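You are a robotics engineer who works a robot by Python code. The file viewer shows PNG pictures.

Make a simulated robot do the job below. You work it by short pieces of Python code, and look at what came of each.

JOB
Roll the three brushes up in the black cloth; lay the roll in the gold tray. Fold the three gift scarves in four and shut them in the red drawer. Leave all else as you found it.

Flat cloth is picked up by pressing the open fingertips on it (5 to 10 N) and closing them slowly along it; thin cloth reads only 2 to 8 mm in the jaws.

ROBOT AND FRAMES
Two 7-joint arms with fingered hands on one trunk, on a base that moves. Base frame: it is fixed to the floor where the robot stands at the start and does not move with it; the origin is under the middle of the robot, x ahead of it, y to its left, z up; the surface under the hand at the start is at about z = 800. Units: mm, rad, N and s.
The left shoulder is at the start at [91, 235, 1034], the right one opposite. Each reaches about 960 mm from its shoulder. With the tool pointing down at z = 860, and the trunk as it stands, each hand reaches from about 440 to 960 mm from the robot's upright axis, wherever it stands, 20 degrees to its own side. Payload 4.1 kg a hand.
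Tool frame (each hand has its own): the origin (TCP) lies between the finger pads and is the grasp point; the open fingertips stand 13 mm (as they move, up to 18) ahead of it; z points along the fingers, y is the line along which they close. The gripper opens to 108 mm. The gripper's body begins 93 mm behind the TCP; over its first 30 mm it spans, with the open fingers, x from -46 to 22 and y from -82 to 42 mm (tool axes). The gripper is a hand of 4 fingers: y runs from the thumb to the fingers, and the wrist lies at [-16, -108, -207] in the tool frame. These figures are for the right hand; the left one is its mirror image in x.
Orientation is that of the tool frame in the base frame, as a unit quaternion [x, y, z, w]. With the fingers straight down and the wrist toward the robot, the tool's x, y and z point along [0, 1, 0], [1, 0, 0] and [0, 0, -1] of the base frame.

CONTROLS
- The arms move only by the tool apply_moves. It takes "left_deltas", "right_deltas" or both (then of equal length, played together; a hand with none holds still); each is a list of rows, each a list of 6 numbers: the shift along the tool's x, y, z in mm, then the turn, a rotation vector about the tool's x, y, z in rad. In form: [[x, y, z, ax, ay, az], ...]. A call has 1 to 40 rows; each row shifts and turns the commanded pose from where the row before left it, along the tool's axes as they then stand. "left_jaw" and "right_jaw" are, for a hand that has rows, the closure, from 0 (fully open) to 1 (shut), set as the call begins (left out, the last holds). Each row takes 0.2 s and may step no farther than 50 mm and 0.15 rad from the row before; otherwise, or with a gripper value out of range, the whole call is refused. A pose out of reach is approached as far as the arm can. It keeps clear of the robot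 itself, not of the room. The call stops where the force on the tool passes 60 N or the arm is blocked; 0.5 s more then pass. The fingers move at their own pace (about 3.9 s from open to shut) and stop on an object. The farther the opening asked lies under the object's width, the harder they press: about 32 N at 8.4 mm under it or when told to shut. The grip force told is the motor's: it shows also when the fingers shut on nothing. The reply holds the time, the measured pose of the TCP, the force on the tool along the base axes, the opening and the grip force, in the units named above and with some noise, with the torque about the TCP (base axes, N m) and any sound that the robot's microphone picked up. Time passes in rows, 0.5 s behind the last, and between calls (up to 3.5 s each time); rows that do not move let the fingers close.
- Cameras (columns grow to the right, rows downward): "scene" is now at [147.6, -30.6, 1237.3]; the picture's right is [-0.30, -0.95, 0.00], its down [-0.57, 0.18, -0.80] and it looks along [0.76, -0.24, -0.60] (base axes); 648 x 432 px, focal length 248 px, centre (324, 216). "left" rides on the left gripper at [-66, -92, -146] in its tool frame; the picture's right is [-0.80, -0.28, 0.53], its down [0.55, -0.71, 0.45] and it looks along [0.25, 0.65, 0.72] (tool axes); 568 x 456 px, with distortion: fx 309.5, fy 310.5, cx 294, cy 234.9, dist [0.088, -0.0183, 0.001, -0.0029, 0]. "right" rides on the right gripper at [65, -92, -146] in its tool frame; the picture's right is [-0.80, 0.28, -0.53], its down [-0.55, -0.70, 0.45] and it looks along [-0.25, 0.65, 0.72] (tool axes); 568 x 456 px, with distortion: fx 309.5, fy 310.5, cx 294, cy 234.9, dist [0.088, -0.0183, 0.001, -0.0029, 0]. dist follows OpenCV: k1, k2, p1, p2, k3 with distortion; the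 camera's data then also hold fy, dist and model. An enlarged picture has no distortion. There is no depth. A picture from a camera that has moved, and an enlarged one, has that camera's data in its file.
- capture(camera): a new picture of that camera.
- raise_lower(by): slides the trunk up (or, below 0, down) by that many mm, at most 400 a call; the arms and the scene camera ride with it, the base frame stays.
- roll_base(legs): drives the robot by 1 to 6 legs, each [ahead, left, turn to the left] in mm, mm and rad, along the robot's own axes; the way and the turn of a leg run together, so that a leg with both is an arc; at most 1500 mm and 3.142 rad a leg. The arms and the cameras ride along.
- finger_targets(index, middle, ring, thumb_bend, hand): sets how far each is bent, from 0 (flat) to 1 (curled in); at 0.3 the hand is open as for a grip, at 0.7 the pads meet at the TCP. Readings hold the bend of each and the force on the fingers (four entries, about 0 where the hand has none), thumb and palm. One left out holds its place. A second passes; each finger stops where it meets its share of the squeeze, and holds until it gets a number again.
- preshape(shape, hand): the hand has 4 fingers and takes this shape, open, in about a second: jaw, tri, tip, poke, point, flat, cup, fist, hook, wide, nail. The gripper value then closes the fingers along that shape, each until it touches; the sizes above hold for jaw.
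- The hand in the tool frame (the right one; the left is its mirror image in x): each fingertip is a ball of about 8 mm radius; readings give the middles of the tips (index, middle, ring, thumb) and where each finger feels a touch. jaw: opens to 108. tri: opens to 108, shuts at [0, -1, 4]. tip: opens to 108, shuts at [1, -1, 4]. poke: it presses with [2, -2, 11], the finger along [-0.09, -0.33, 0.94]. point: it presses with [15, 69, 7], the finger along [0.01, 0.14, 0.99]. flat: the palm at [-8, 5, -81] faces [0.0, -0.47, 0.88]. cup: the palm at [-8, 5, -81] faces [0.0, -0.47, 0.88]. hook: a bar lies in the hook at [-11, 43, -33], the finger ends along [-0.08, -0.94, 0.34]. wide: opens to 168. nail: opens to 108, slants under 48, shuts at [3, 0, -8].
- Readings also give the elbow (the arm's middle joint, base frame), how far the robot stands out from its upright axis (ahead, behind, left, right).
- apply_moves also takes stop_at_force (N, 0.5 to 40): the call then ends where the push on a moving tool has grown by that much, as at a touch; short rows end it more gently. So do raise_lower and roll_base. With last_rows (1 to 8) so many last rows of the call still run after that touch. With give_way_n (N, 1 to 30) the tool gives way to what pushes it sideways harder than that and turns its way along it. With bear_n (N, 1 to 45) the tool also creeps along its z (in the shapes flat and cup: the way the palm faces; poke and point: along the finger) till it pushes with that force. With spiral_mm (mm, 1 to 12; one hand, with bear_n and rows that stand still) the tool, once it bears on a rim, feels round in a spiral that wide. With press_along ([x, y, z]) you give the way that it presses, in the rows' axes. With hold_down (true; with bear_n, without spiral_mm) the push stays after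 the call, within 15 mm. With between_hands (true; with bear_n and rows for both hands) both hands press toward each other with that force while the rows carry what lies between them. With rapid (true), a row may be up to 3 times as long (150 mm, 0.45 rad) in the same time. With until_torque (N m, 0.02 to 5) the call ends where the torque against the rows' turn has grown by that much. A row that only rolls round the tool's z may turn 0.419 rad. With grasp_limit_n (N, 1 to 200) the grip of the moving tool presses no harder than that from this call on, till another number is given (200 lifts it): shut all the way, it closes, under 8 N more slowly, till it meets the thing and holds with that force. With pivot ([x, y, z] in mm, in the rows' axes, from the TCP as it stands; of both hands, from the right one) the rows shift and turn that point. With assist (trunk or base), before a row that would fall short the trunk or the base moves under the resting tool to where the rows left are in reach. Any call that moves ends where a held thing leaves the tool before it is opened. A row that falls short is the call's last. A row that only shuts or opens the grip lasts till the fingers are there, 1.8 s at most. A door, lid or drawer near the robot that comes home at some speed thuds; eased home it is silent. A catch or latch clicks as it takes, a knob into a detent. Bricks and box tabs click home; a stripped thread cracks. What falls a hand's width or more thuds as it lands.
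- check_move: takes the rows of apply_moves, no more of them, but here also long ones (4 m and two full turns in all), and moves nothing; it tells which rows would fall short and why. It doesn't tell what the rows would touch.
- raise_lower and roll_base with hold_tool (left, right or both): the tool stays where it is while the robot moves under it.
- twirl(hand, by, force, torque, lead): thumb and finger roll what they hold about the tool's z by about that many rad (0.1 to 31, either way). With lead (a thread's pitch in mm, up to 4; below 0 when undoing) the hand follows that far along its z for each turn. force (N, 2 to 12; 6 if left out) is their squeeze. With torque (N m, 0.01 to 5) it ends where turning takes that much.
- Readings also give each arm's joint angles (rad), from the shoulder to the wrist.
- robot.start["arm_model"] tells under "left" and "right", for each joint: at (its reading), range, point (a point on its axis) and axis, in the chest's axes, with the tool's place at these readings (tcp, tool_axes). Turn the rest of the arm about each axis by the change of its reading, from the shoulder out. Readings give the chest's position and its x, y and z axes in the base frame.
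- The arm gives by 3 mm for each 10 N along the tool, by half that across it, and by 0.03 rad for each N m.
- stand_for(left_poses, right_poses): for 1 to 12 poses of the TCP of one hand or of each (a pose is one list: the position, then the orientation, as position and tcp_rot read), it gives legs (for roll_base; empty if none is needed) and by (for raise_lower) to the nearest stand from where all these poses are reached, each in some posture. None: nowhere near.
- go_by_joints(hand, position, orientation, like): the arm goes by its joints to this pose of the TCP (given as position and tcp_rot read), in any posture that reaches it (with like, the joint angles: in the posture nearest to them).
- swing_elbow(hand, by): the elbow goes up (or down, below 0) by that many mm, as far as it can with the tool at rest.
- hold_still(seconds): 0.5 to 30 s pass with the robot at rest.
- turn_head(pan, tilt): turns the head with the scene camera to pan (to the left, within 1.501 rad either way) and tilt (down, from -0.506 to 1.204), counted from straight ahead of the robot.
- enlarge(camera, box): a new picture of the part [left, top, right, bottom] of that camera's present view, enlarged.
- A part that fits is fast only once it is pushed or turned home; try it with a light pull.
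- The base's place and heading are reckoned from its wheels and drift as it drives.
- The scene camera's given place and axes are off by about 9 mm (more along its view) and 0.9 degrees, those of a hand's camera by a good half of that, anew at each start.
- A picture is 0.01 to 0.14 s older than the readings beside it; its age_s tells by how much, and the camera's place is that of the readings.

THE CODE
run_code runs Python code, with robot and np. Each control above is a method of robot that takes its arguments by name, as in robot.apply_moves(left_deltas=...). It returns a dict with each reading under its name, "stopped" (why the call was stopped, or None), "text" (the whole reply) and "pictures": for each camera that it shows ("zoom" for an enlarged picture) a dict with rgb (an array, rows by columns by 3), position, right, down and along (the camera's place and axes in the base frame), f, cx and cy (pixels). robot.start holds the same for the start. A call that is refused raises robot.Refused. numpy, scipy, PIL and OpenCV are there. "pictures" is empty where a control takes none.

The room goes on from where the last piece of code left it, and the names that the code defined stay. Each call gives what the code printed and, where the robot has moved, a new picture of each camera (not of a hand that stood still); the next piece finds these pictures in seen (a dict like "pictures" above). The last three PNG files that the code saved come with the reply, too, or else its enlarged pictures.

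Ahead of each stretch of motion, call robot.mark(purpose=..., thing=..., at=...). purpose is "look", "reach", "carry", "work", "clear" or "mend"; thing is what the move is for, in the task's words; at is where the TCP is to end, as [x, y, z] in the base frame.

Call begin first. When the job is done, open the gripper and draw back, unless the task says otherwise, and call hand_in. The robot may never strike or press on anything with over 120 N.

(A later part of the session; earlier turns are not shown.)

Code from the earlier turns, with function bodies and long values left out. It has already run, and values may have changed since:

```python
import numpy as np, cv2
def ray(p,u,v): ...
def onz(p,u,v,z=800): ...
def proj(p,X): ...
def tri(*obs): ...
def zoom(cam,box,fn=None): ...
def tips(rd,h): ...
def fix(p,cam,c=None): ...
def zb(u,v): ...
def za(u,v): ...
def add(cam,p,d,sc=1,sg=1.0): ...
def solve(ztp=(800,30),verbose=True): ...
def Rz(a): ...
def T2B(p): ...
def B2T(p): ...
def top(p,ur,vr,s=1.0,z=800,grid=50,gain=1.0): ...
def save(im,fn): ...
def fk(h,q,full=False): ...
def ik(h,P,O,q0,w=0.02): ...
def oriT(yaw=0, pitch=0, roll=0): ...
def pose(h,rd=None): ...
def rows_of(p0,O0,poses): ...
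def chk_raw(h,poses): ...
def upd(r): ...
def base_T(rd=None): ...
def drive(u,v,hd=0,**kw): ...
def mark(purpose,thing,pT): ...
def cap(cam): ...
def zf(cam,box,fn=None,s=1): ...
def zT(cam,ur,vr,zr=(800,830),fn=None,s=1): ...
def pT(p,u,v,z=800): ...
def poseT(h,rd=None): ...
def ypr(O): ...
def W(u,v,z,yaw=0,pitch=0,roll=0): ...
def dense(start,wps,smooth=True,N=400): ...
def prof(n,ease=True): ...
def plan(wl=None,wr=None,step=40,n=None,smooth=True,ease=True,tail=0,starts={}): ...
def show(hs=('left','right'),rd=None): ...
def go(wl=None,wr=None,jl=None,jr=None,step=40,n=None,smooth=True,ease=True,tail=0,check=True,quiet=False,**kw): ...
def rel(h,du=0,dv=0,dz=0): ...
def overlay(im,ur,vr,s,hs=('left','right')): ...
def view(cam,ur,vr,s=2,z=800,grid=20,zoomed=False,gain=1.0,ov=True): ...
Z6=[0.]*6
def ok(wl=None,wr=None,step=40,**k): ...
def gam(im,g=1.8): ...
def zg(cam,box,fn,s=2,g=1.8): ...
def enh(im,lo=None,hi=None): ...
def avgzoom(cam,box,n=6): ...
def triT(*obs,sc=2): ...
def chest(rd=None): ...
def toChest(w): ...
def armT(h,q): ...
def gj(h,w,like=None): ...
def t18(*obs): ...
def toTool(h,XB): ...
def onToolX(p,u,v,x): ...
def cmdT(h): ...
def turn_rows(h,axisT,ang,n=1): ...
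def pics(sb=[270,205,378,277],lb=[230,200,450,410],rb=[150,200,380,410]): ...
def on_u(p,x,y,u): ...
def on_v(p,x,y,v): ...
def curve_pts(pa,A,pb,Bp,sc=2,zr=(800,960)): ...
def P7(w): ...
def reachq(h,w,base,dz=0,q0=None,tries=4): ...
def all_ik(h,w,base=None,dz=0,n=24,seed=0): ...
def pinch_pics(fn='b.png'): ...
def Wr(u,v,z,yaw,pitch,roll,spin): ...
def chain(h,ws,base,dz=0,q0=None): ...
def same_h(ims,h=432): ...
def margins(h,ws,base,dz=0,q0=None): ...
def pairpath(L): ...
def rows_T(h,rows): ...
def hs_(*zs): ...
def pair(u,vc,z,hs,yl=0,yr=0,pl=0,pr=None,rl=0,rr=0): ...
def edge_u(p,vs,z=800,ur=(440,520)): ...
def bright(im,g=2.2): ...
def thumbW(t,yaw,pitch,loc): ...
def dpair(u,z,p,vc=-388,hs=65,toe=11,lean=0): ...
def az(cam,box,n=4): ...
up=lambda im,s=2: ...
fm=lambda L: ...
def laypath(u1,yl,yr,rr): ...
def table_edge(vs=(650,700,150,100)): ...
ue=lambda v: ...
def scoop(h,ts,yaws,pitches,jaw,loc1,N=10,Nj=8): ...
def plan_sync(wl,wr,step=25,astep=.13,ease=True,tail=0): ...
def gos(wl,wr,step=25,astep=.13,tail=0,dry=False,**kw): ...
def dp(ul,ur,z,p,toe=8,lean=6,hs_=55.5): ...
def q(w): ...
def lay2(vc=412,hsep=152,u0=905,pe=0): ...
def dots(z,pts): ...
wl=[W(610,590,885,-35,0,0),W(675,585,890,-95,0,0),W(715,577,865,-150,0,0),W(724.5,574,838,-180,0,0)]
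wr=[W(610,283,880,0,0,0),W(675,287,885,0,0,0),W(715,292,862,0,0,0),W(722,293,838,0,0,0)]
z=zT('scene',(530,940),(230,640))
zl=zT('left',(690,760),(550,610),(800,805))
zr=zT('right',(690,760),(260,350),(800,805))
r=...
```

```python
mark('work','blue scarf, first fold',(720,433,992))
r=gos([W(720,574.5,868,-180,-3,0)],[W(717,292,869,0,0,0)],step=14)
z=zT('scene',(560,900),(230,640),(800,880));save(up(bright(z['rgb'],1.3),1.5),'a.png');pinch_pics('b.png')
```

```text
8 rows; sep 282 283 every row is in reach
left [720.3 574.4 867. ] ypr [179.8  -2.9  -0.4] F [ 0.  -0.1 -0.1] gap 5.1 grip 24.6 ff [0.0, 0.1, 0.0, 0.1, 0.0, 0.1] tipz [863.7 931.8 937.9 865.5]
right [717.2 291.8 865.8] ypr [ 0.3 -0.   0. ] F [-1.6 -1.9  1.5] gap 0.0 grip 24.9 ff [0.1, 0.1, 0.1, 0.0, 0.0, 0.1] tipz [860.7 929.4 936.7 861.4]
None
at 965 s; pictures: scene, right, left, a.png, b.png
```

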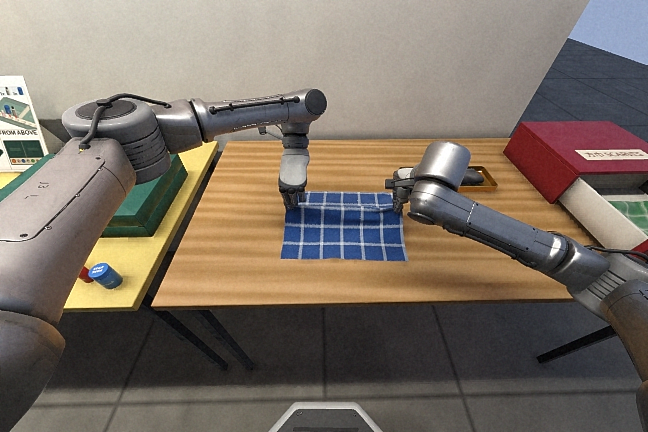

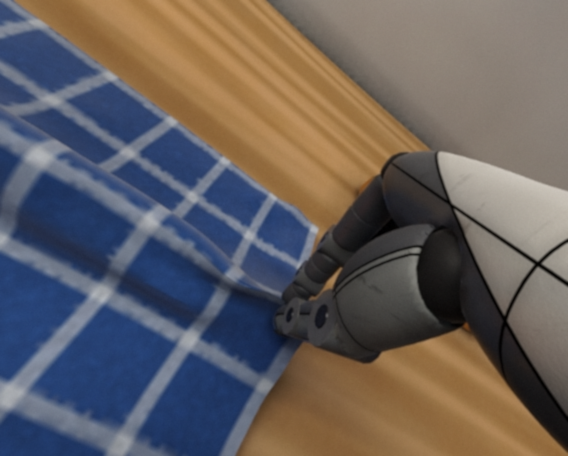

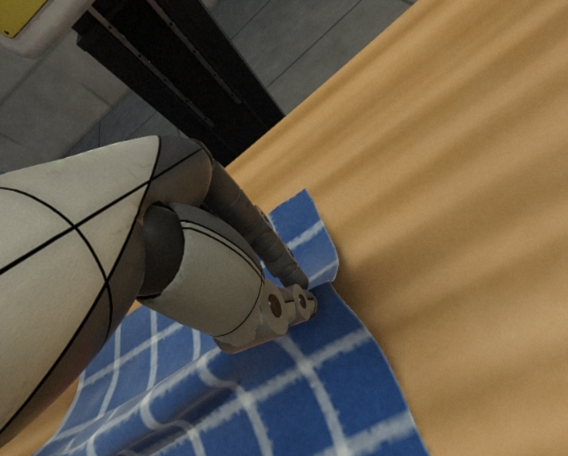

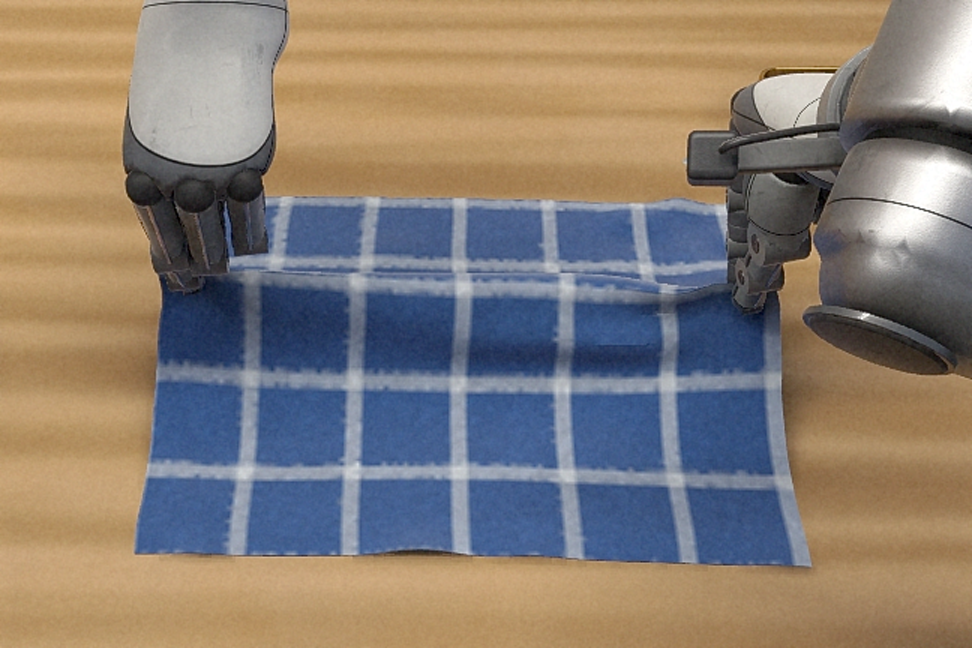

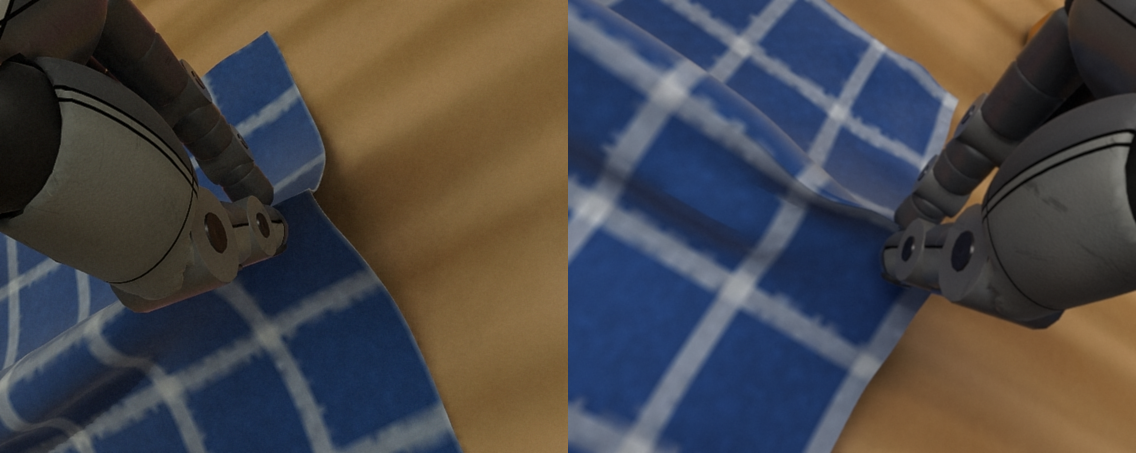

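```python
r=gos([W(716,574.5,992,-180,-10,0)],[W(714,292,992,0,0,0)],step=24)
r=drive(-80,456,0);show()
te=table_edge((640,700,230,170));print(te)
k=np.polyfit([a for a,b in te],[b for a,b in te],1);ue=lambda v:float(np.polyval(k,v));print(k)
z=zT('scene',(480,620),(230,620),(800,1010));save(up(bright(z['rgb'],1.3),2),'a.png')
```

```text
9 rows; sep 283 283 every row is in reach
left [715.7 575.4 992.1] ypr [-179.9  -10.2    0.2] F [-0.7 -0.6  0.3] gap 4.6 grip 24.9 ff [0.0, 0.1, 0.0, 0.0, 0.0, 0.0] tipz [ 987.9 1056.3 1062.8  991.6]
right [714.2 291.1 992.3] ypr [-0.1  0.1  0.1] F [-0.5 -1.  -0.5] gap 0.0 grip 24.9 ff [0.0, 0.0, 0.0, 0.0, 0.1, 0.0] tipz [ 987.2 1055.9 1063.2  987.9]
None
base [-79.7 453.9   0.4]
left [543.6 552.  991.7] ypr [-179.9  -10.2    0.2] F [0.1 0.  1.3] gap 4.6 grip 24.8 ff [0.0, 0.1, 0.1, 0.1, 0.1, 0.0] tipz [ 987.5 1055.9 1062.4  991.2]
right [541.9 267.7 991.8] ypr [-0.1 -0.   0.2] F [-1.9 -3.2  1.2] gap 0.0 grip 24.5 ff [0.0, 0.0, 0.0, 0.0, 0.0, 0.0] tipz [ 986.7 1055.4 1062.6  987.4]
[(640, 467.0), (700, 465.5), (230, 478.5), (170, 480.5)]
[ -0.028 485.145]
at 970 s; pictures: scene, right, left, a.png
```

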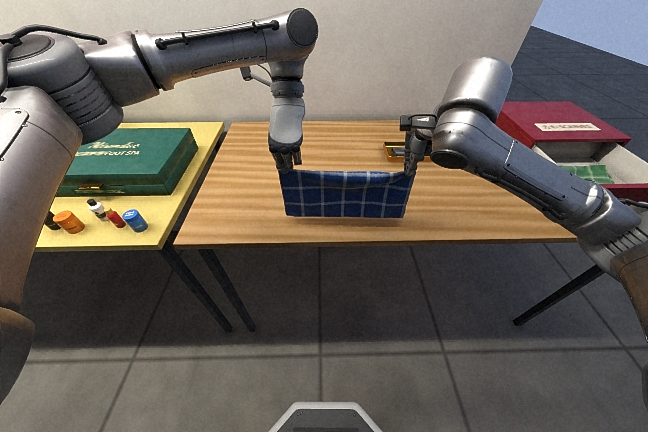

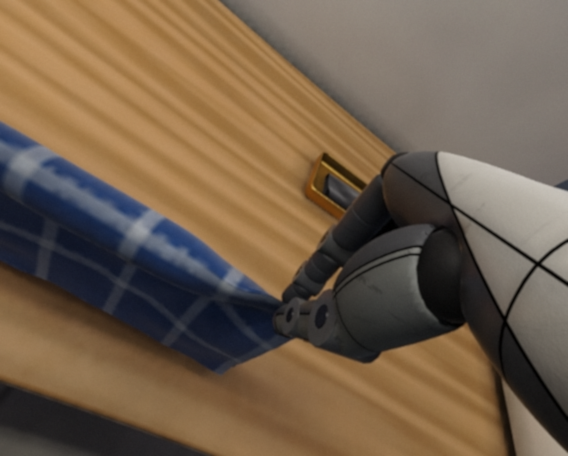

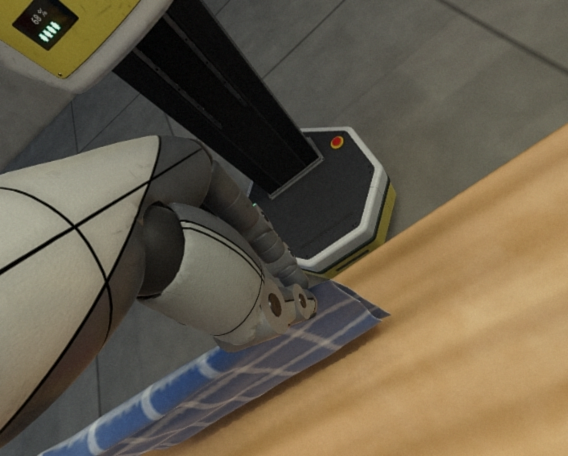

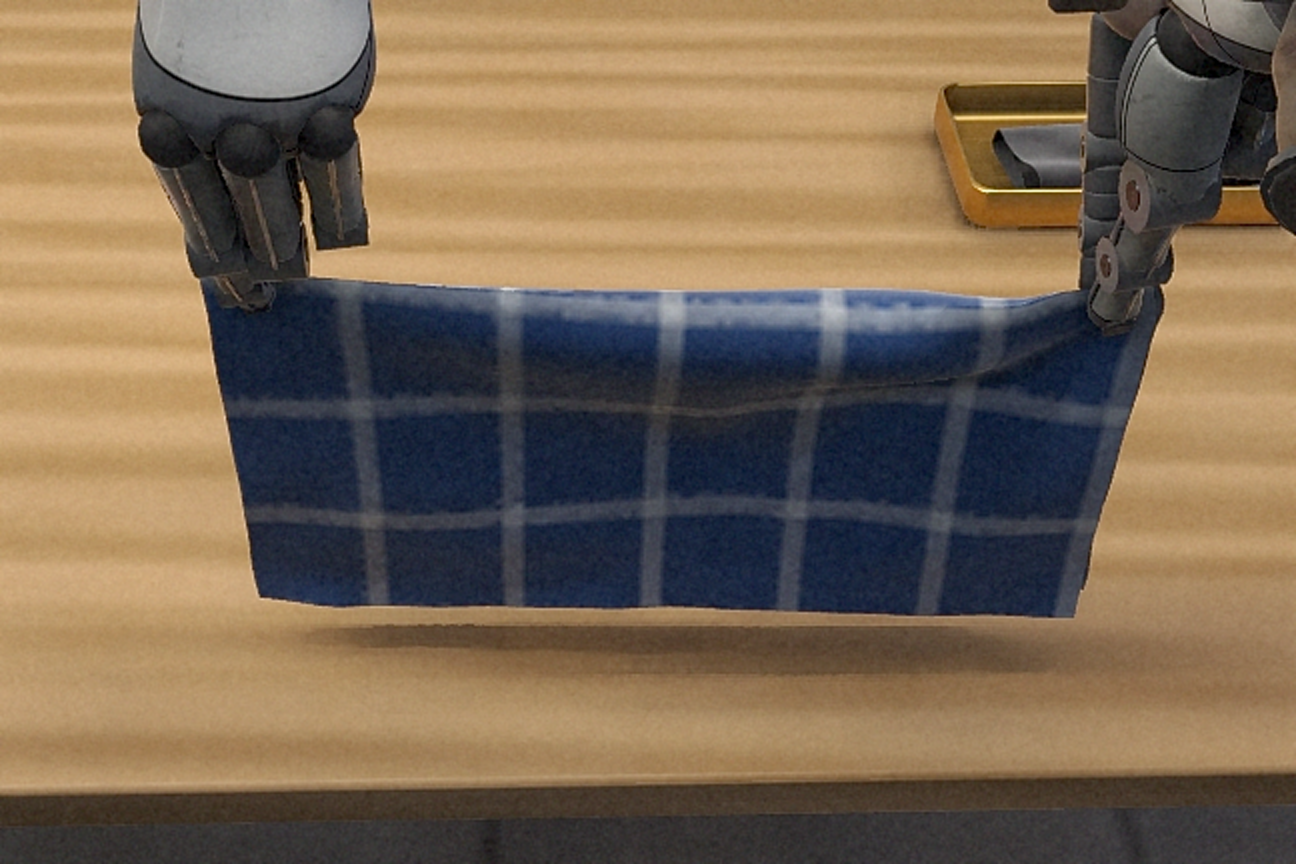

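```python
zl=az('left',[200,260,420,420],2);save(up(bright(zl['rgb'],1.6),1.5),'b.png')
vL,vR=572,289
D=[(15,988,-10),(-22,960,-10),(-24,912,-8),(10,895,-6),(60,863,-3),(100,822,0)]
wl=[W(ue(vL)+d,vL-(6 if i==0 else 0),z,-180,p,0) for i,(d,z,p) in enumerate(D)]
wr=[W(ue(vR)+d,vR-(6 if i==0 else 0),z,0,0,0) for i,(d,z,p) in enumerate(D)]
gos(wl,wr,step=20,dry=True)
chain('left',wl,base_T()[:2]);chain('right',wr,base_T()[:2])
```

```text
19 rows; sep 283 284 every row is in reach
   l [484. 566. 988.] e=0.0 m=0.27(j6) [ 1.6   0.8  -1.27  1.71  2.19 -1.74 -1.85] elb [ 363.  834. 1225.]
   l [447. 572. 960.] e=0.0 m=0.35(j6) [ 1.55  0.85 -1.28  1.88  2.17 -1.66 -1.79] elb [ 355.  856. 1214.]
   l [445. 572. 912.] e=0.0 m=0.39(j6) [ 1.48  0.82 -1.32  1.86  2.12 -1.62 -1.81] elb [ 360.  853. 1185.]
   l [479. 572. 895.] e=0.0 m=0.33(j6) [ 1.47  0.75 -1.34  1.68  2.11 -1.68 -1.92] elb [ 370.  832. 1170.]
   l [529. 572. 863.] e=0.0 m=0.24(j6) [ 1.44  0.62 -1.35  1.37  2.07 -1.77 -2.09] elb [ 384.  789. 1144.]
   l [569. 572. 822.] e=0.0 m=0.15(j6) [ 1.41  0.44 -1.37  0.99  2.02 -1.85 -2.29] elb [ 392.  729. 1112.]
   r [492. 283. 988.] e=0.0 m=0.11(j6) [ 0.89  0.84 -0.65  2.36  0.79 -1.9   1.25] elb [ 289.   -9. 1015.]
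   r [455. 289. 960.] e=0.0 m=0.04(j4) [ 0.82  0.83 -0.69  2.48  0.72 -1.94  1.31] elb [274. -12. 992.]
   r [453. 289. 912.] e=0.0 m=0.06(j4) [ 0.73  0.83 -0.78  2.46  0.58 -1.85  1.3 ] elb [251. -18. 966.]
   r [487. 289. 895.] e=0.0 m=0.18(j4) [ 0.73  0.81 -0.8   2.34  0.56 -1.76  1.25] elb [254. -13. 964.]
   r [537. 289. 863.] e=0.0 m=0.36(j4) [ 0.74  0.78 -0.83  2.15  0.52 -1.62  1.18] elb [260.  -2. 959.]
   r [577. 289. 822.] e=0.0 m=0.53(j6) [ 0.74  0.73 -0.87  1.97  0.47 -1.48  1.13] elb [264.  12. 948.]
at 972 s; pictures: scene, b.png
```

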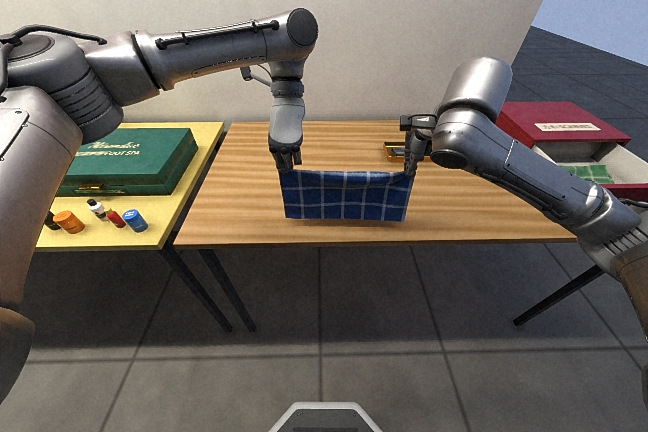

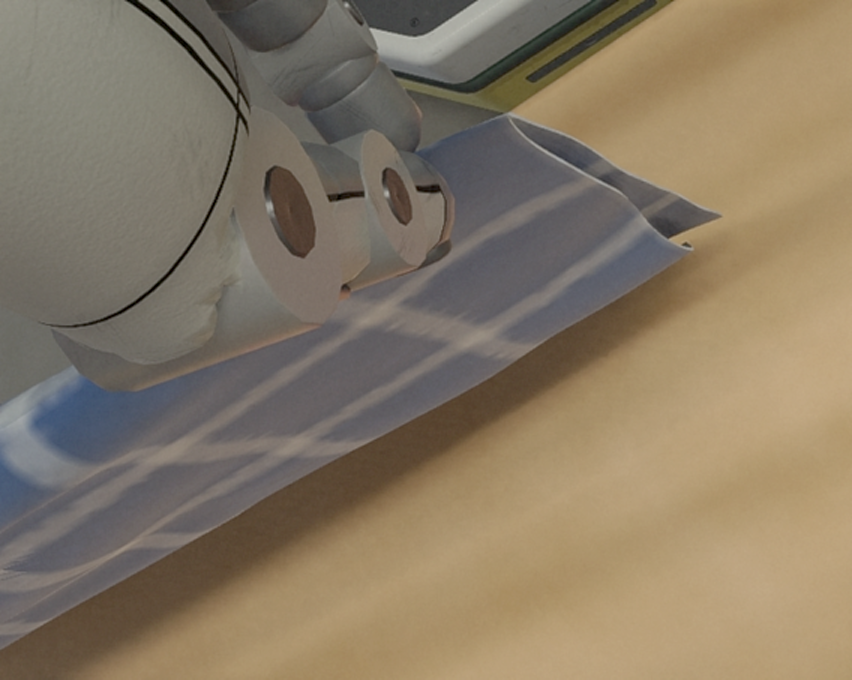

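```python
zl=az('left',[330,275,410,345],4);zl2=az('left',[20,300,400,456],3);zr=az('right',[0,230,300,400],3)
save(up(bright(zl['rgb'],1.6),1.5),'a.png');save(up(bright(zl2['rgb'],1.6),2),'b.png');save(up(bright(zr['rgb'],1.7),2),'c.png')
```

```text
at 972 s; pictures: a.png, b.png, c.png
```

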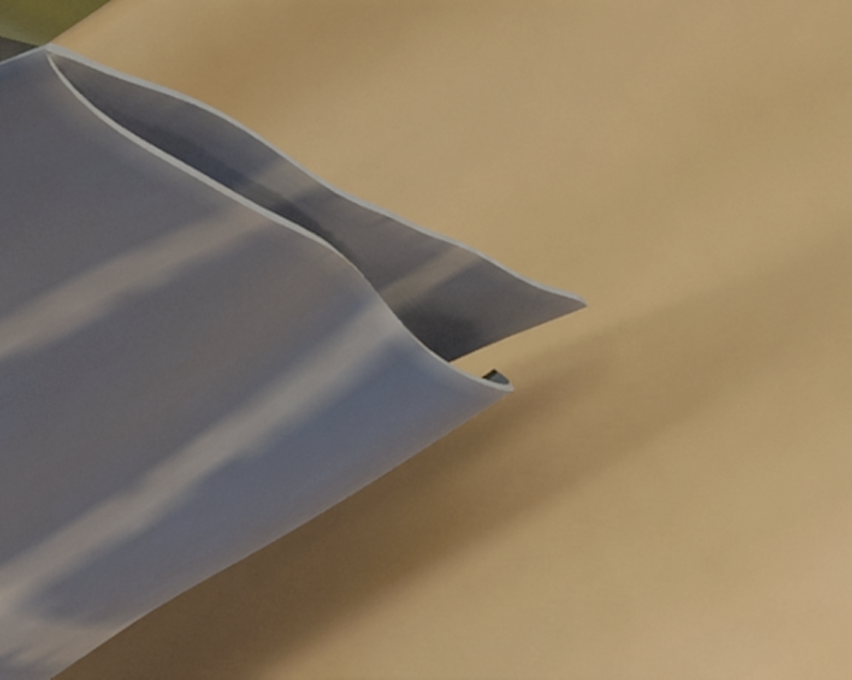

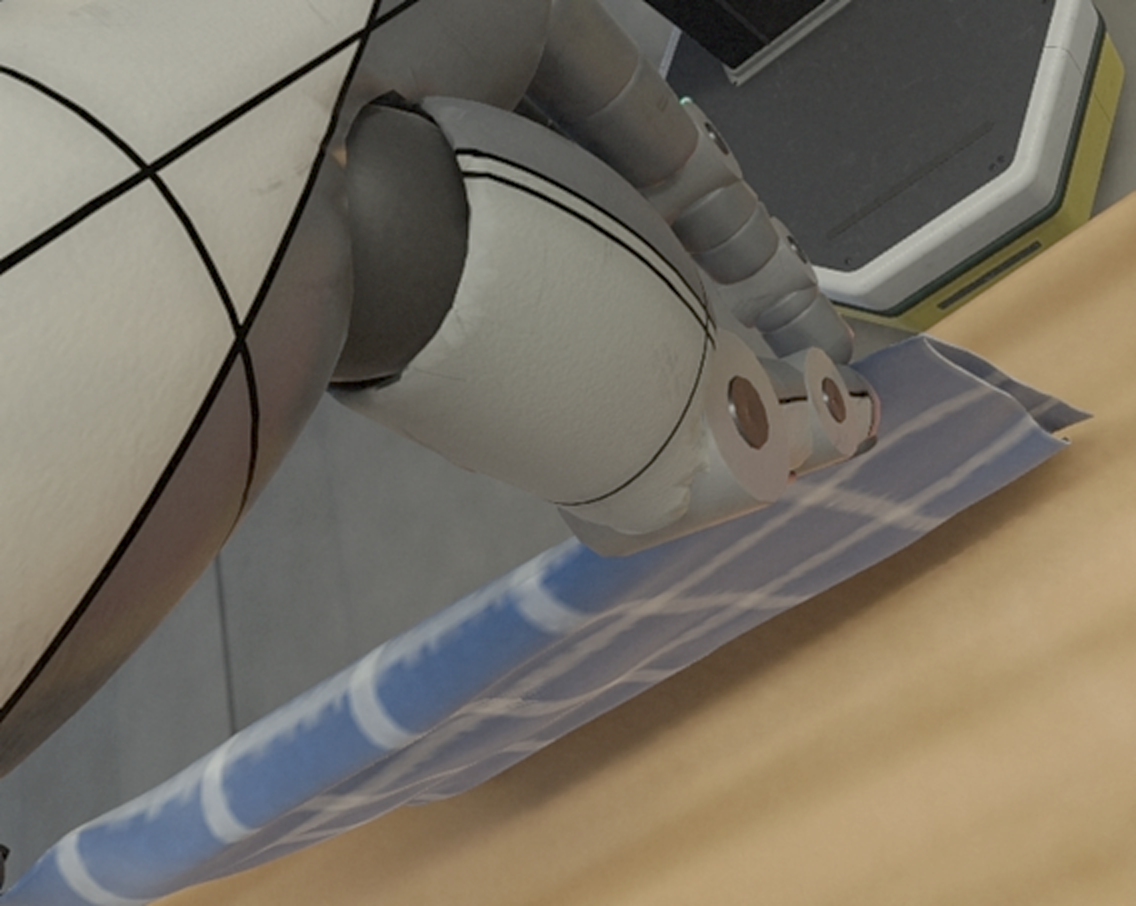

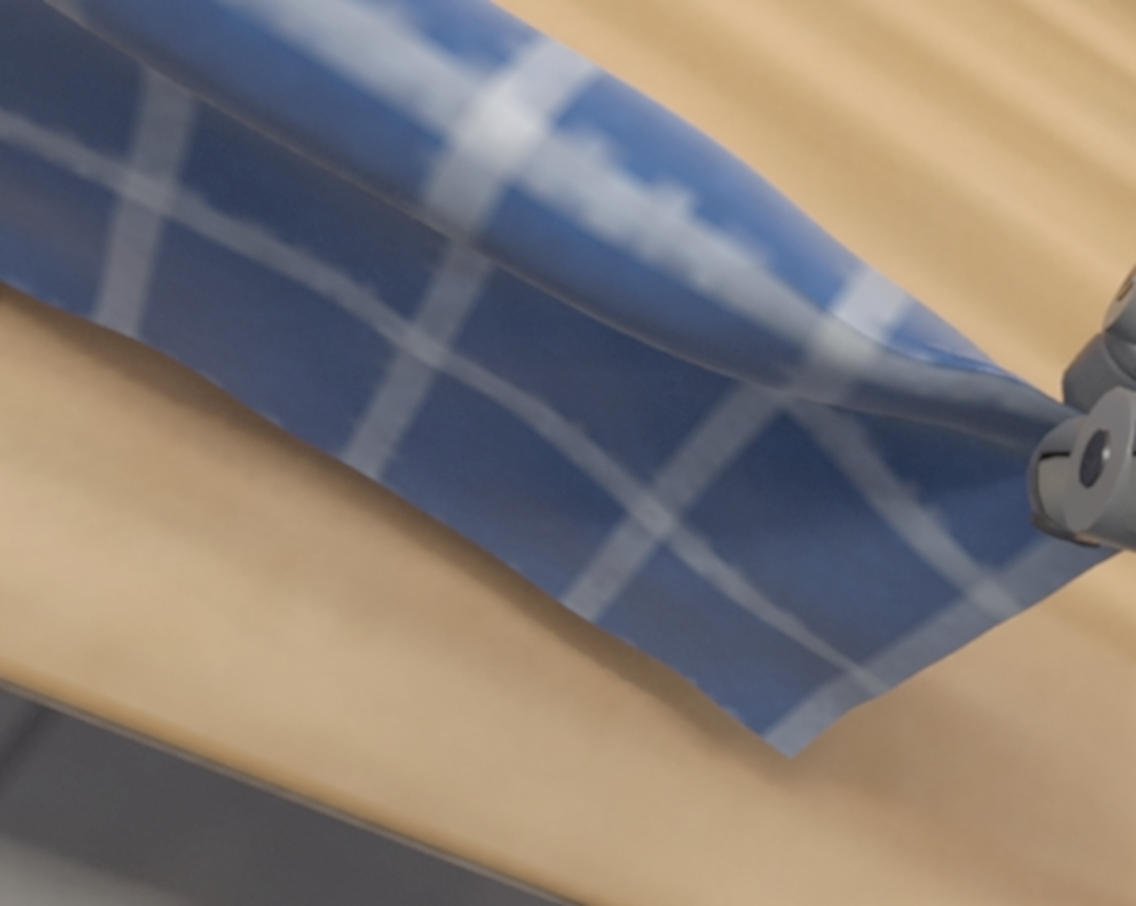

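```python
r=gos(wl,wr,step=20)
z=zT('scene',(440,620),(230,620),(740,840));save(up(bright(z['rgb'],1.5),2),'a.png')
z2=az('scene',[270,210,330,270],3);save(up(bright(z2['rgb'],1.8),1.5),'b.png')
```

```text
19 rows; sep 283 284 every row is in reach
left [568.3 571.5 822.2] ypr [-179.9    0.2    0. ] F [-0.5 -1.3  1.1] gap 4.6 grip 25.0 ff [0.0, 0.0, 0.0, 0.0, 0.1, 0.0] tipz [819.2 887.  893.2 820.3]
right [577.3 288.6 822.1] ypr [-0.1 -0.   0.2] F [-1.6 -1.1  2.4] gap 0.0 grip 24.7 ff [0.0, 0.1, 0.0, 0.1, 0.1, 0.1] tipz [817.  885.7 892.9 817.7]
None
at 978 s; pictures: scene, right, left, a.png, b.png
```

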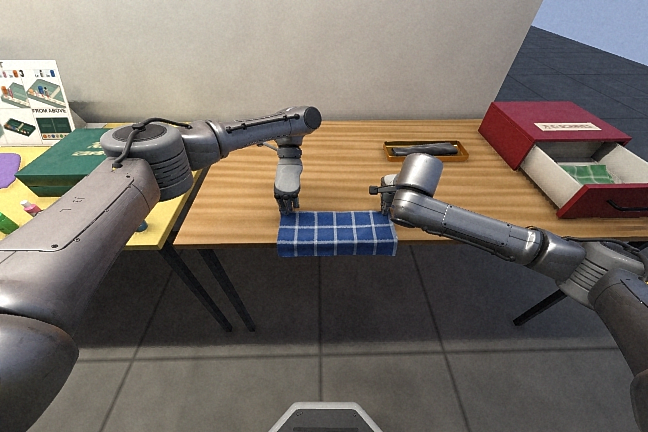

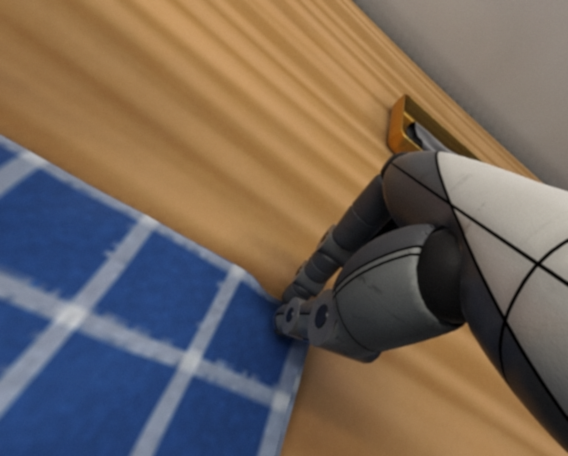

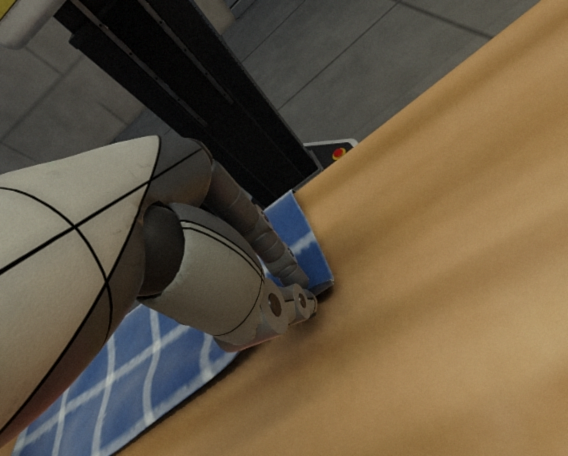

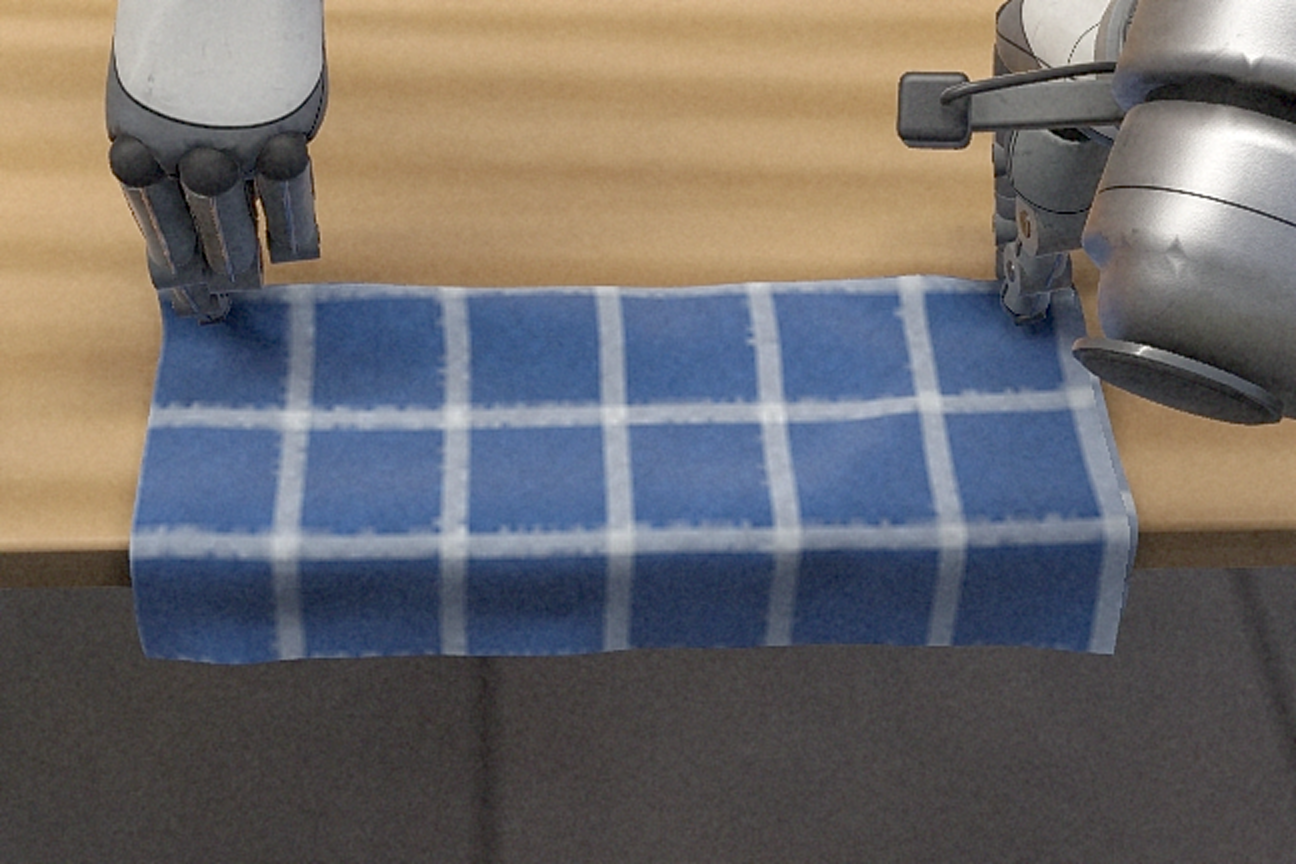

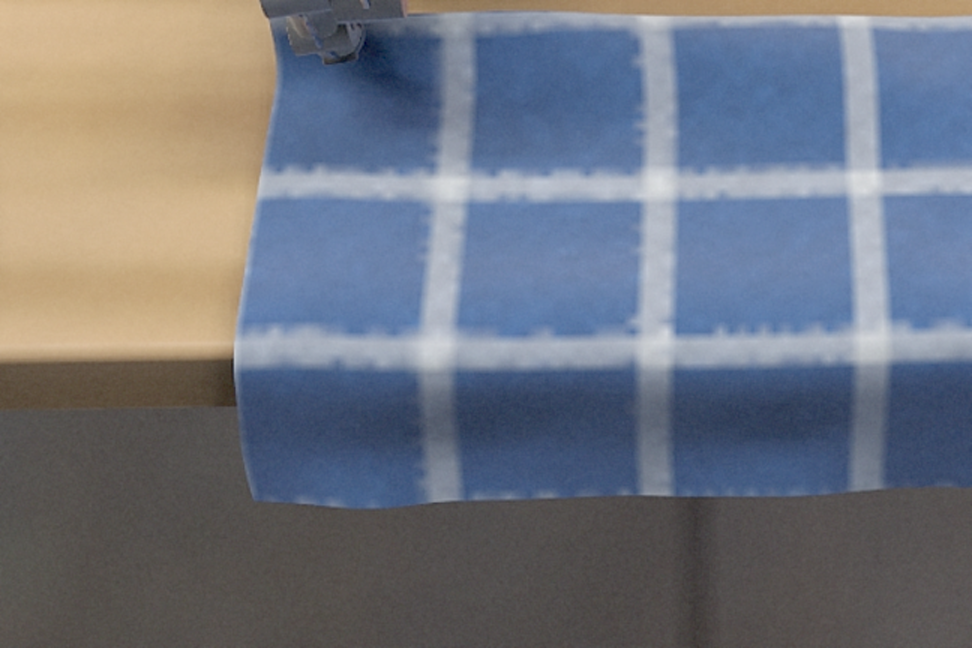

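```python
locR=(-3.2,-35.5,3.2)
w_rel=[W(584,288.6,821,0,2,0),W(587,288.6,850,0,4,0)]
wr=[W(570,305,885,0,15,0),W(490,390,885,0,50,0),W(415,500,830,0,90,0),W(398,560,785,0,112,0),thumbW((ue(570)-62,570,735),0,120,locR)]
print(np.round(wr[-1][0]))
qq=chain('right',w_rel+wr,base_T()[:2])
print(ok(wr=w_rel+wr,step=40))
```

```text
[387. 573. 764.]
   r [584. 289. 821.] e=0.0 m=0.55(j4) [ 0.79  0.79 -0.97  1.97  0.47 -1.4   1.21] elb [271.   0. 970.]
   r [587. 289. 850.] e=0.0 m=0.51(j4) [ 0.82  0.81 -0.95  2.01  0.47 -1.43  1.21] elb [276.  -3. 981.]
   r [570. 305. 885.] e=0.0 m=0.37(j4) [ 0.78  0.8  -0.97  2.14  0.24 -1.48  1.3 ] elb [266.  -5. 970.]
   r [490. 390. 885.] e=0.0 m=0.39(j4) [ 0.63  0.61 -1.33  2.12 -0.79 -1.55  1.54] elb [231.  46. 885.]
   r [415. 500. 830.] e=0.0 m=0.33(j6) [ 0.5   0.26 -1.48  1.43 -1.69 -1.67  1.93] elb [188. 165. 810.]
   r [398. 560. 785.] e=0.0 m=0.05(j6) [ 0.51 -0.07 -1.43  0.7  -1.98 -1.95  2.26] elb [176. 288. 807.]
   r [387. 573. 764.] e=4.5 m=0.02(j6) [ 0.36 -0.27 -0.61  0.4  -2.84 -1.99  2.55] elb [133. 346. 805.]
(False, "right hand would fall short: row 19, 20 (row 19: the arm would meet the robot's body; short by 12.0 mm and 0.052 rad; the last pose is in reach with the trunk moved by -100.0 mm; with assist the robot")
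at 981 s; pictures: scene
```

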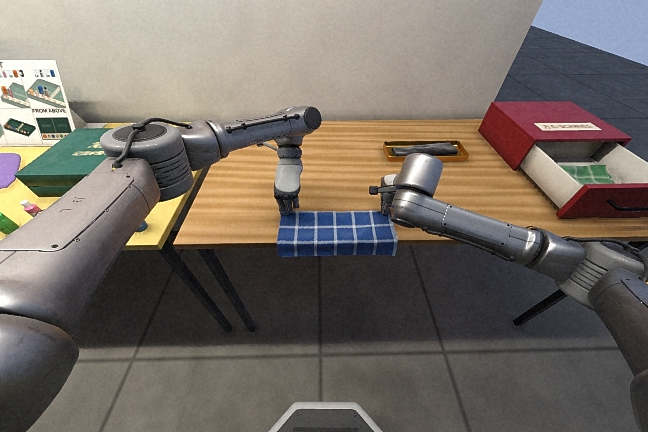

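```python
b=base_T()[:2]
q0=[0.5,0.26,-1.48,1.43,-1.69,-1.67,1.93]
for dz in (0,-60,-120):
    for yaw in (0,15):
        for pit in (100,110,120):
            o=[]
            for du,zz in ((-50,735),(10,737)):
                qq,e,m=reachq('right',thumbW((ue(570)+du,572,zz),yaw,pit,locR),b,dz,q0,tries=2);o.append((round(e,1),round(m.min(),2),int(m.argmin()+1),round(qq[1],2),round(qq[3],2)))
            print(dz,yaw,pit,o)
    qq,e,m=reachq('left',poseT('left'),b,dz);print(' left',round(e,1),np.round(m,2))
```

```text
0 0 100 [(np.float64(0.0), np.float64(0.17), 6, np.float64(-0.05), np.float64(0.81)), (np.float64(0.0), np.float64(0.21), 6, np.float64(-0.1), np.float64(0.64))]
0 0 110 [(np.float64(0.0), np.float64(0.07), 6, np.float64(-0.15), np.float64(0.54)), (np.float64(0.0), np.float64(0.04), 6, np.float64(-0.27), np.float64(0.21))]
0 0 120 [(np.float64(6.9), np.float64(0.02), 5, np.float64(-0.28), np.float64(0.36)), (np.float64(18.7), np.float64(0.02), 5, np.float64(-0.3), np.float64(0.17))]
0 15 100 [(np.float64(0.0), np.float64(0.27), 6, np.float64(0.08), np.float64(0.94)), (np.float64(0.0), np.float64(0.31), 6, np.float64(0.04), np.float64(0.79))]
0 15 110 [(np.float64(0.0), np.float64(0.14), 6, np.float64(-0.02), np.float64(0.7)), (np.float64(0.0), np.float64(0.12), 6, np.float64(-0.09), np.float64(0.47))]
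0 15 120 [(np.float64(0.0), np.float64(0.02), 6, np.float64(-0.19), np.float64(0.38)), (np.float64(10.1), np.float64(0.02), 6, np.float64(-0.25), np.float64(0.16))]
 left 0.0 [1.56 0.84 1.22 0.96 0.86 0.14 0.72]
-60 0 100 [(np.float64(0.0), np.float64(0.24), 6, np.float64(0.03), np.float64(1.09)), (np.float64(0.0), np.float64(0.28), 6, np.float64(0.01), np.float64(0.96))]
-60 0 110 [(np.float64(0.0), np.float64(0.12), 6, np.float64(-0.02), np.float64(0.9)), (np.float64(0.0), np.float64(0.16), 6, np.float64(-0.05), np.float64(0.74))]
-60 0 120 [(np.float64(0.0), np.float64(0.02), 6, np.float64(-0.09), np.float64(0.69)), (np.float64(0.0), np.float64(0.02), 6, np.float64(-0.17), np.float64(0.43))]
-60 15 100 [(np.float64(0.0), np.float64(0.35), 6, np.float64(0.16), np.float64(1.2)), (np.float64(0.0), np.float64(0.38), 6, np.float64(0.15), np.float64(1.07))]
-60 15 110 [(np.float64(0.0), np.float64(0.2), 6, np.float64(0.1), np.float64(1.02)), (np.float64(0.0), np.float64(0.23), 6, np.float64(0.07), np.float64(0.86))]
-60 15 120 [(np.float64(0.0), np.float64(0.04), 6, np.float64(0.02), np.float64(0.79)), (np.float64(0.0), np.float64(0.09), 6, np.float64(-0.05), np.float64(0.58))]
 left 0.0 [1.49 0.9  1.25 1.02 0.79 0.09 0.78]
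-120 0 100 [(np.float64(0.0), np.float64(0.31), 6, np.float64(0.09), np.float64(1.3)), (np.float64(0.0), np.float64(0.35), 6, np.float64(0.08), np.float64(1.18))]
-120 0 110 [(np.float64(0.0), np.float64(0.21), 6, np.float64(0.06), np.float64(1.15)), (np.float64(0.0), np.float64(0.23), 6, np.float64(0.04), np.float64(1.02))]
-120 0 120 [(np.float64(0.0), np.float64(0.09), 6, np.float64(0.02), np.float64(0.99)), (np.float64(0.0), np.float64(0.1), 6, np.float64(-0.01), np.float64(0.82))]
-120 15 100 [(np.float64(0.0), np.float64(0.42), 6, np.float64(0.22), np.float64(1.41)), (np.float64(0.0), np.float64(0.45), 6, np.float64(0.21), np.float64(1.29))]
-120 15 110 [(np.float64(0.0), np.float64(0.29), 6, np.float64(0.17), np.float64(1.25)), (np.float64(0.0), np.float64(0.31), 6, np.float64(0.16), np.float64(1.12))]
-120 15 120 [(np.float64(0.0), np.float64(0.15), 6, np.float64(0.12), np.float64(1.08)), (np.float64(0.0), np.float64(0.17), 6, np.float64(0.09), np.float64(0.91))]
 left 0.0 [1.42 0.93 1.28 1.04 0.72 0.02 0.83]
at 981 s; pictures: none, as the robot has not moved
```

```python
wr=[W(570,305,885,2,15,0),W(490,390,885,6,50,0),W(415,500,830,10,88,0),W(394,555,790,12,103,0),thumbW((ue(570)-62,562,738),12,108,locR)]
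print(ok(wr=w_rel+wr,step=40))
if ok(wr=w_rel+wr,step=40)[0]:
    mark('clear','blue scarf, right end of the crease',(587,289,850))
    r=go(wr=w_rel,jr=.73,n=6)
    mark('reach','blue scarf, near left corner',wr[-1][0])
    r=go(wr=wr,jr=.49,step=40)
    print(np.round(B2T(tips(r,'right')),1)[[0,3]],r['right_fingertips'],B2T(r['right_elbow']))
    z=zT('scene',(440,620),(230,620),(740,840));save(up(bright(z['rgb'],1.5),2),'a.png')
    zr=az('right',[120,130,400,400],4);save(up(bright(zr['rgb'],1.9),2),'b.png')
```

```text
(True, 'every row is in reach')
right [586.9 288.9 850. ] ypr [ 0.2  4.  -0.2] F [-2.9 -2.1  1. ] gap 30.1 grip 0.1 ff [0.0, 0.0, 0.0, 0.0, 0.1, 0.0] tipz [848.1 900.8 909.1 845.1]
right [393.5 562.9 769.9] ypr [-168.7   71.9 -179.5] F [-3.7 -3.   2.8] gap 51.7 grip 0.1 ff [0.0, 0.0, 0.1, 0.0, 0.0, 0.0] tipz [804.1 750.5 744.8 737.5]
[[386.3 561.7 804.1]
 [406.8 562.5 737.5]] [[0.2, 34.8, 3.7], [-9.3, -3.8, -51.1], [-27.2, -7.0, -59.6], [-3.0, -34.8, 2.2]] [177.865 252.773 804.   ]
at 991 s; pictures: scene, right, a.png, b.png
```

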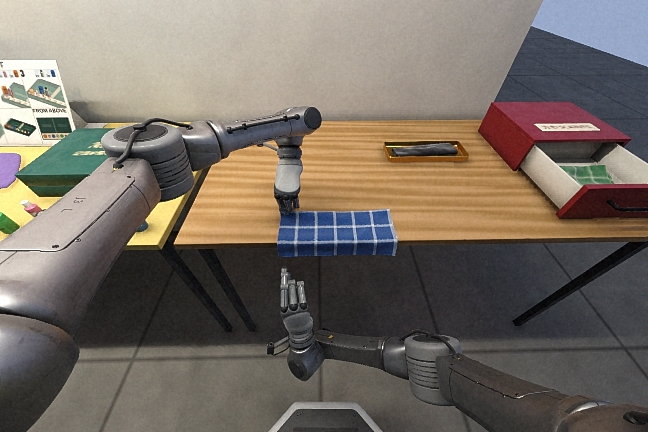

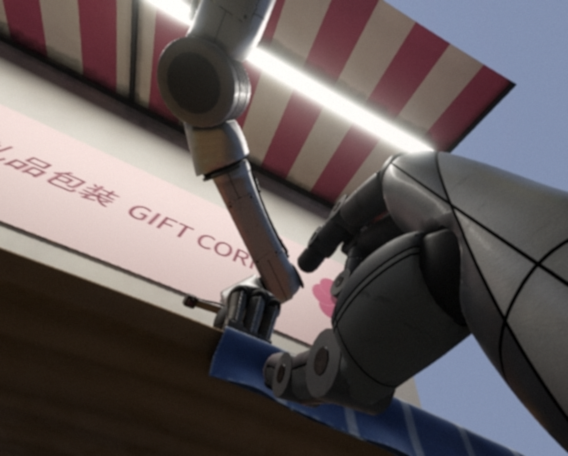

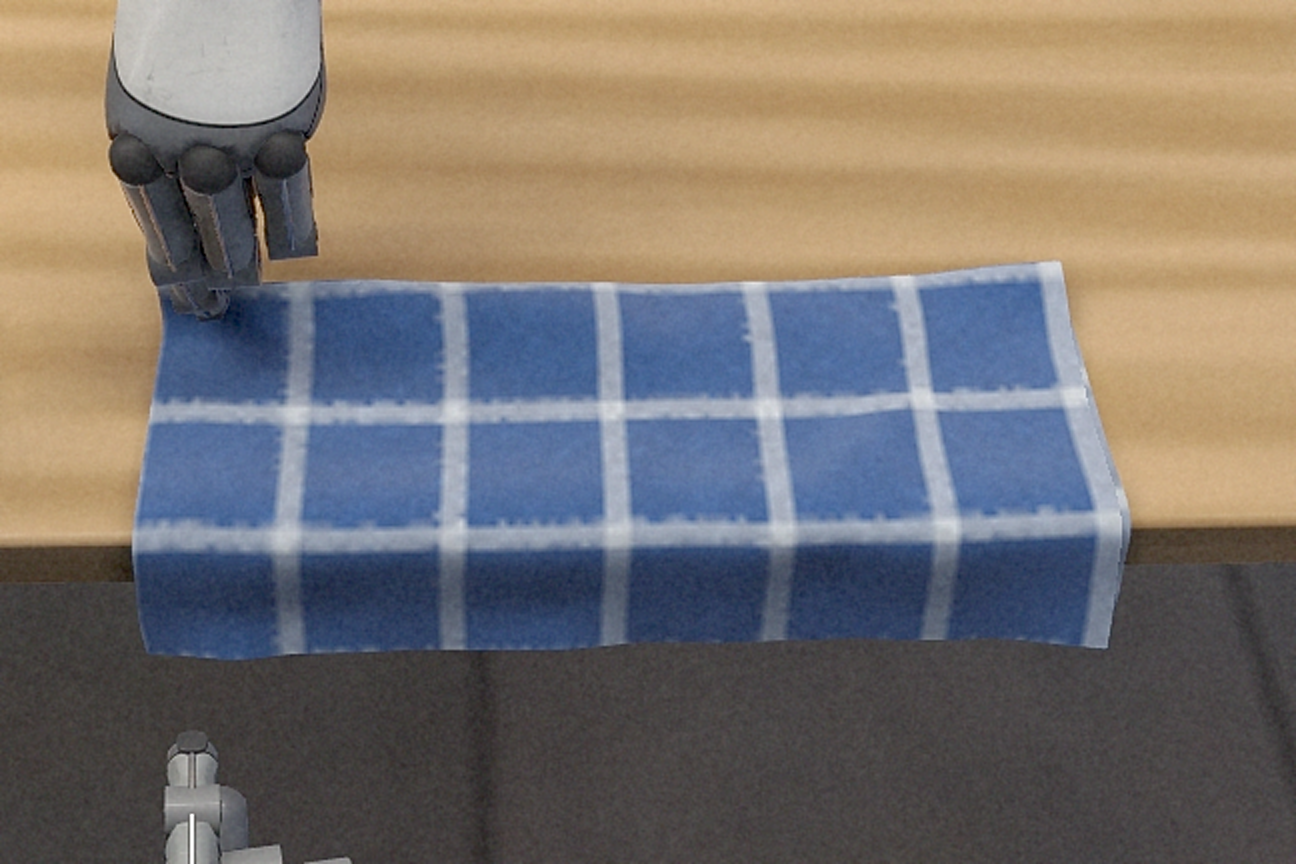

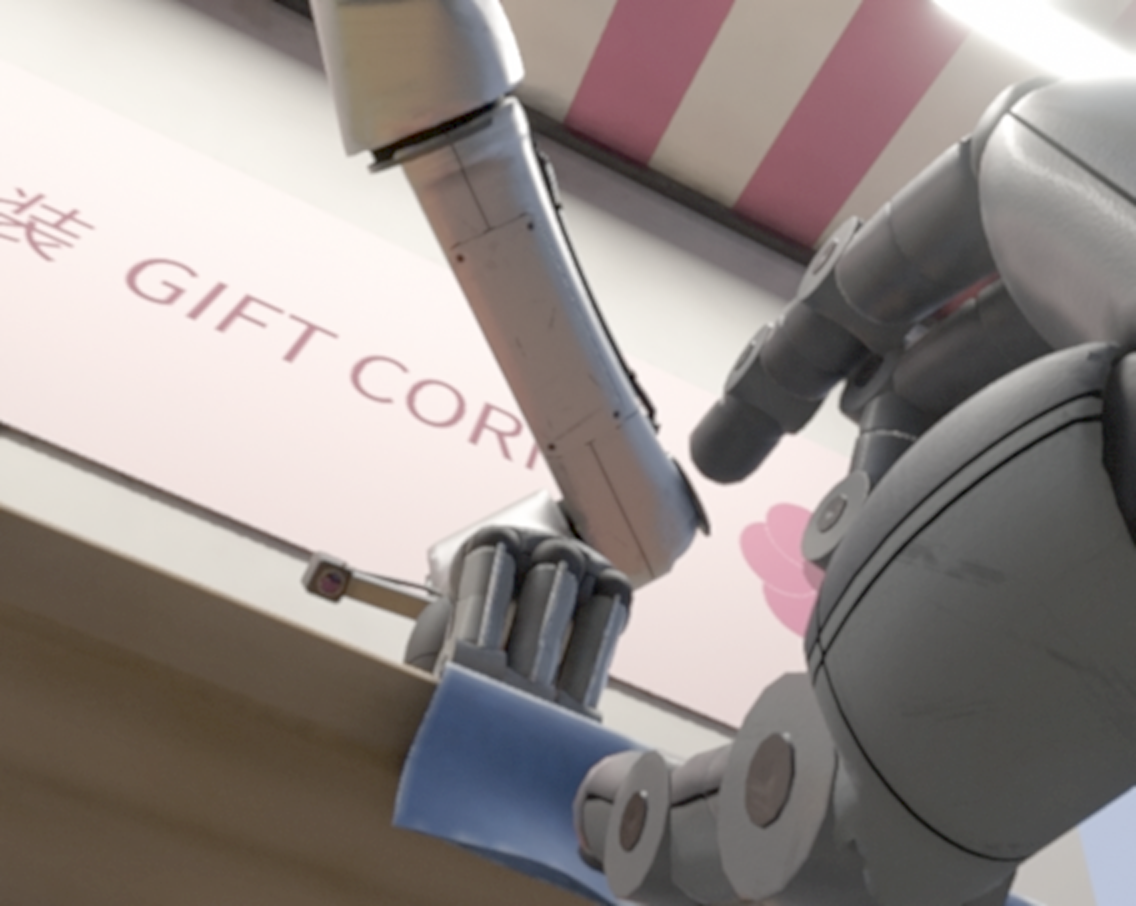

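```python
zr=az('right',[195,315,315,415],10);save(up(bright(zr['rgb'],2.4),2),'a.png')
zr2=az('right',[200,320,540,456],6);save(up(bright(zr2['rgb'],2.2),2),'b.png')
zs=az('scene',[265,225,315,290],4);save(up(bright(zs['rgb'],1.8),2),'c.png')
```

```text
at 991 s; pictures: a.png, b.png, c.png
```

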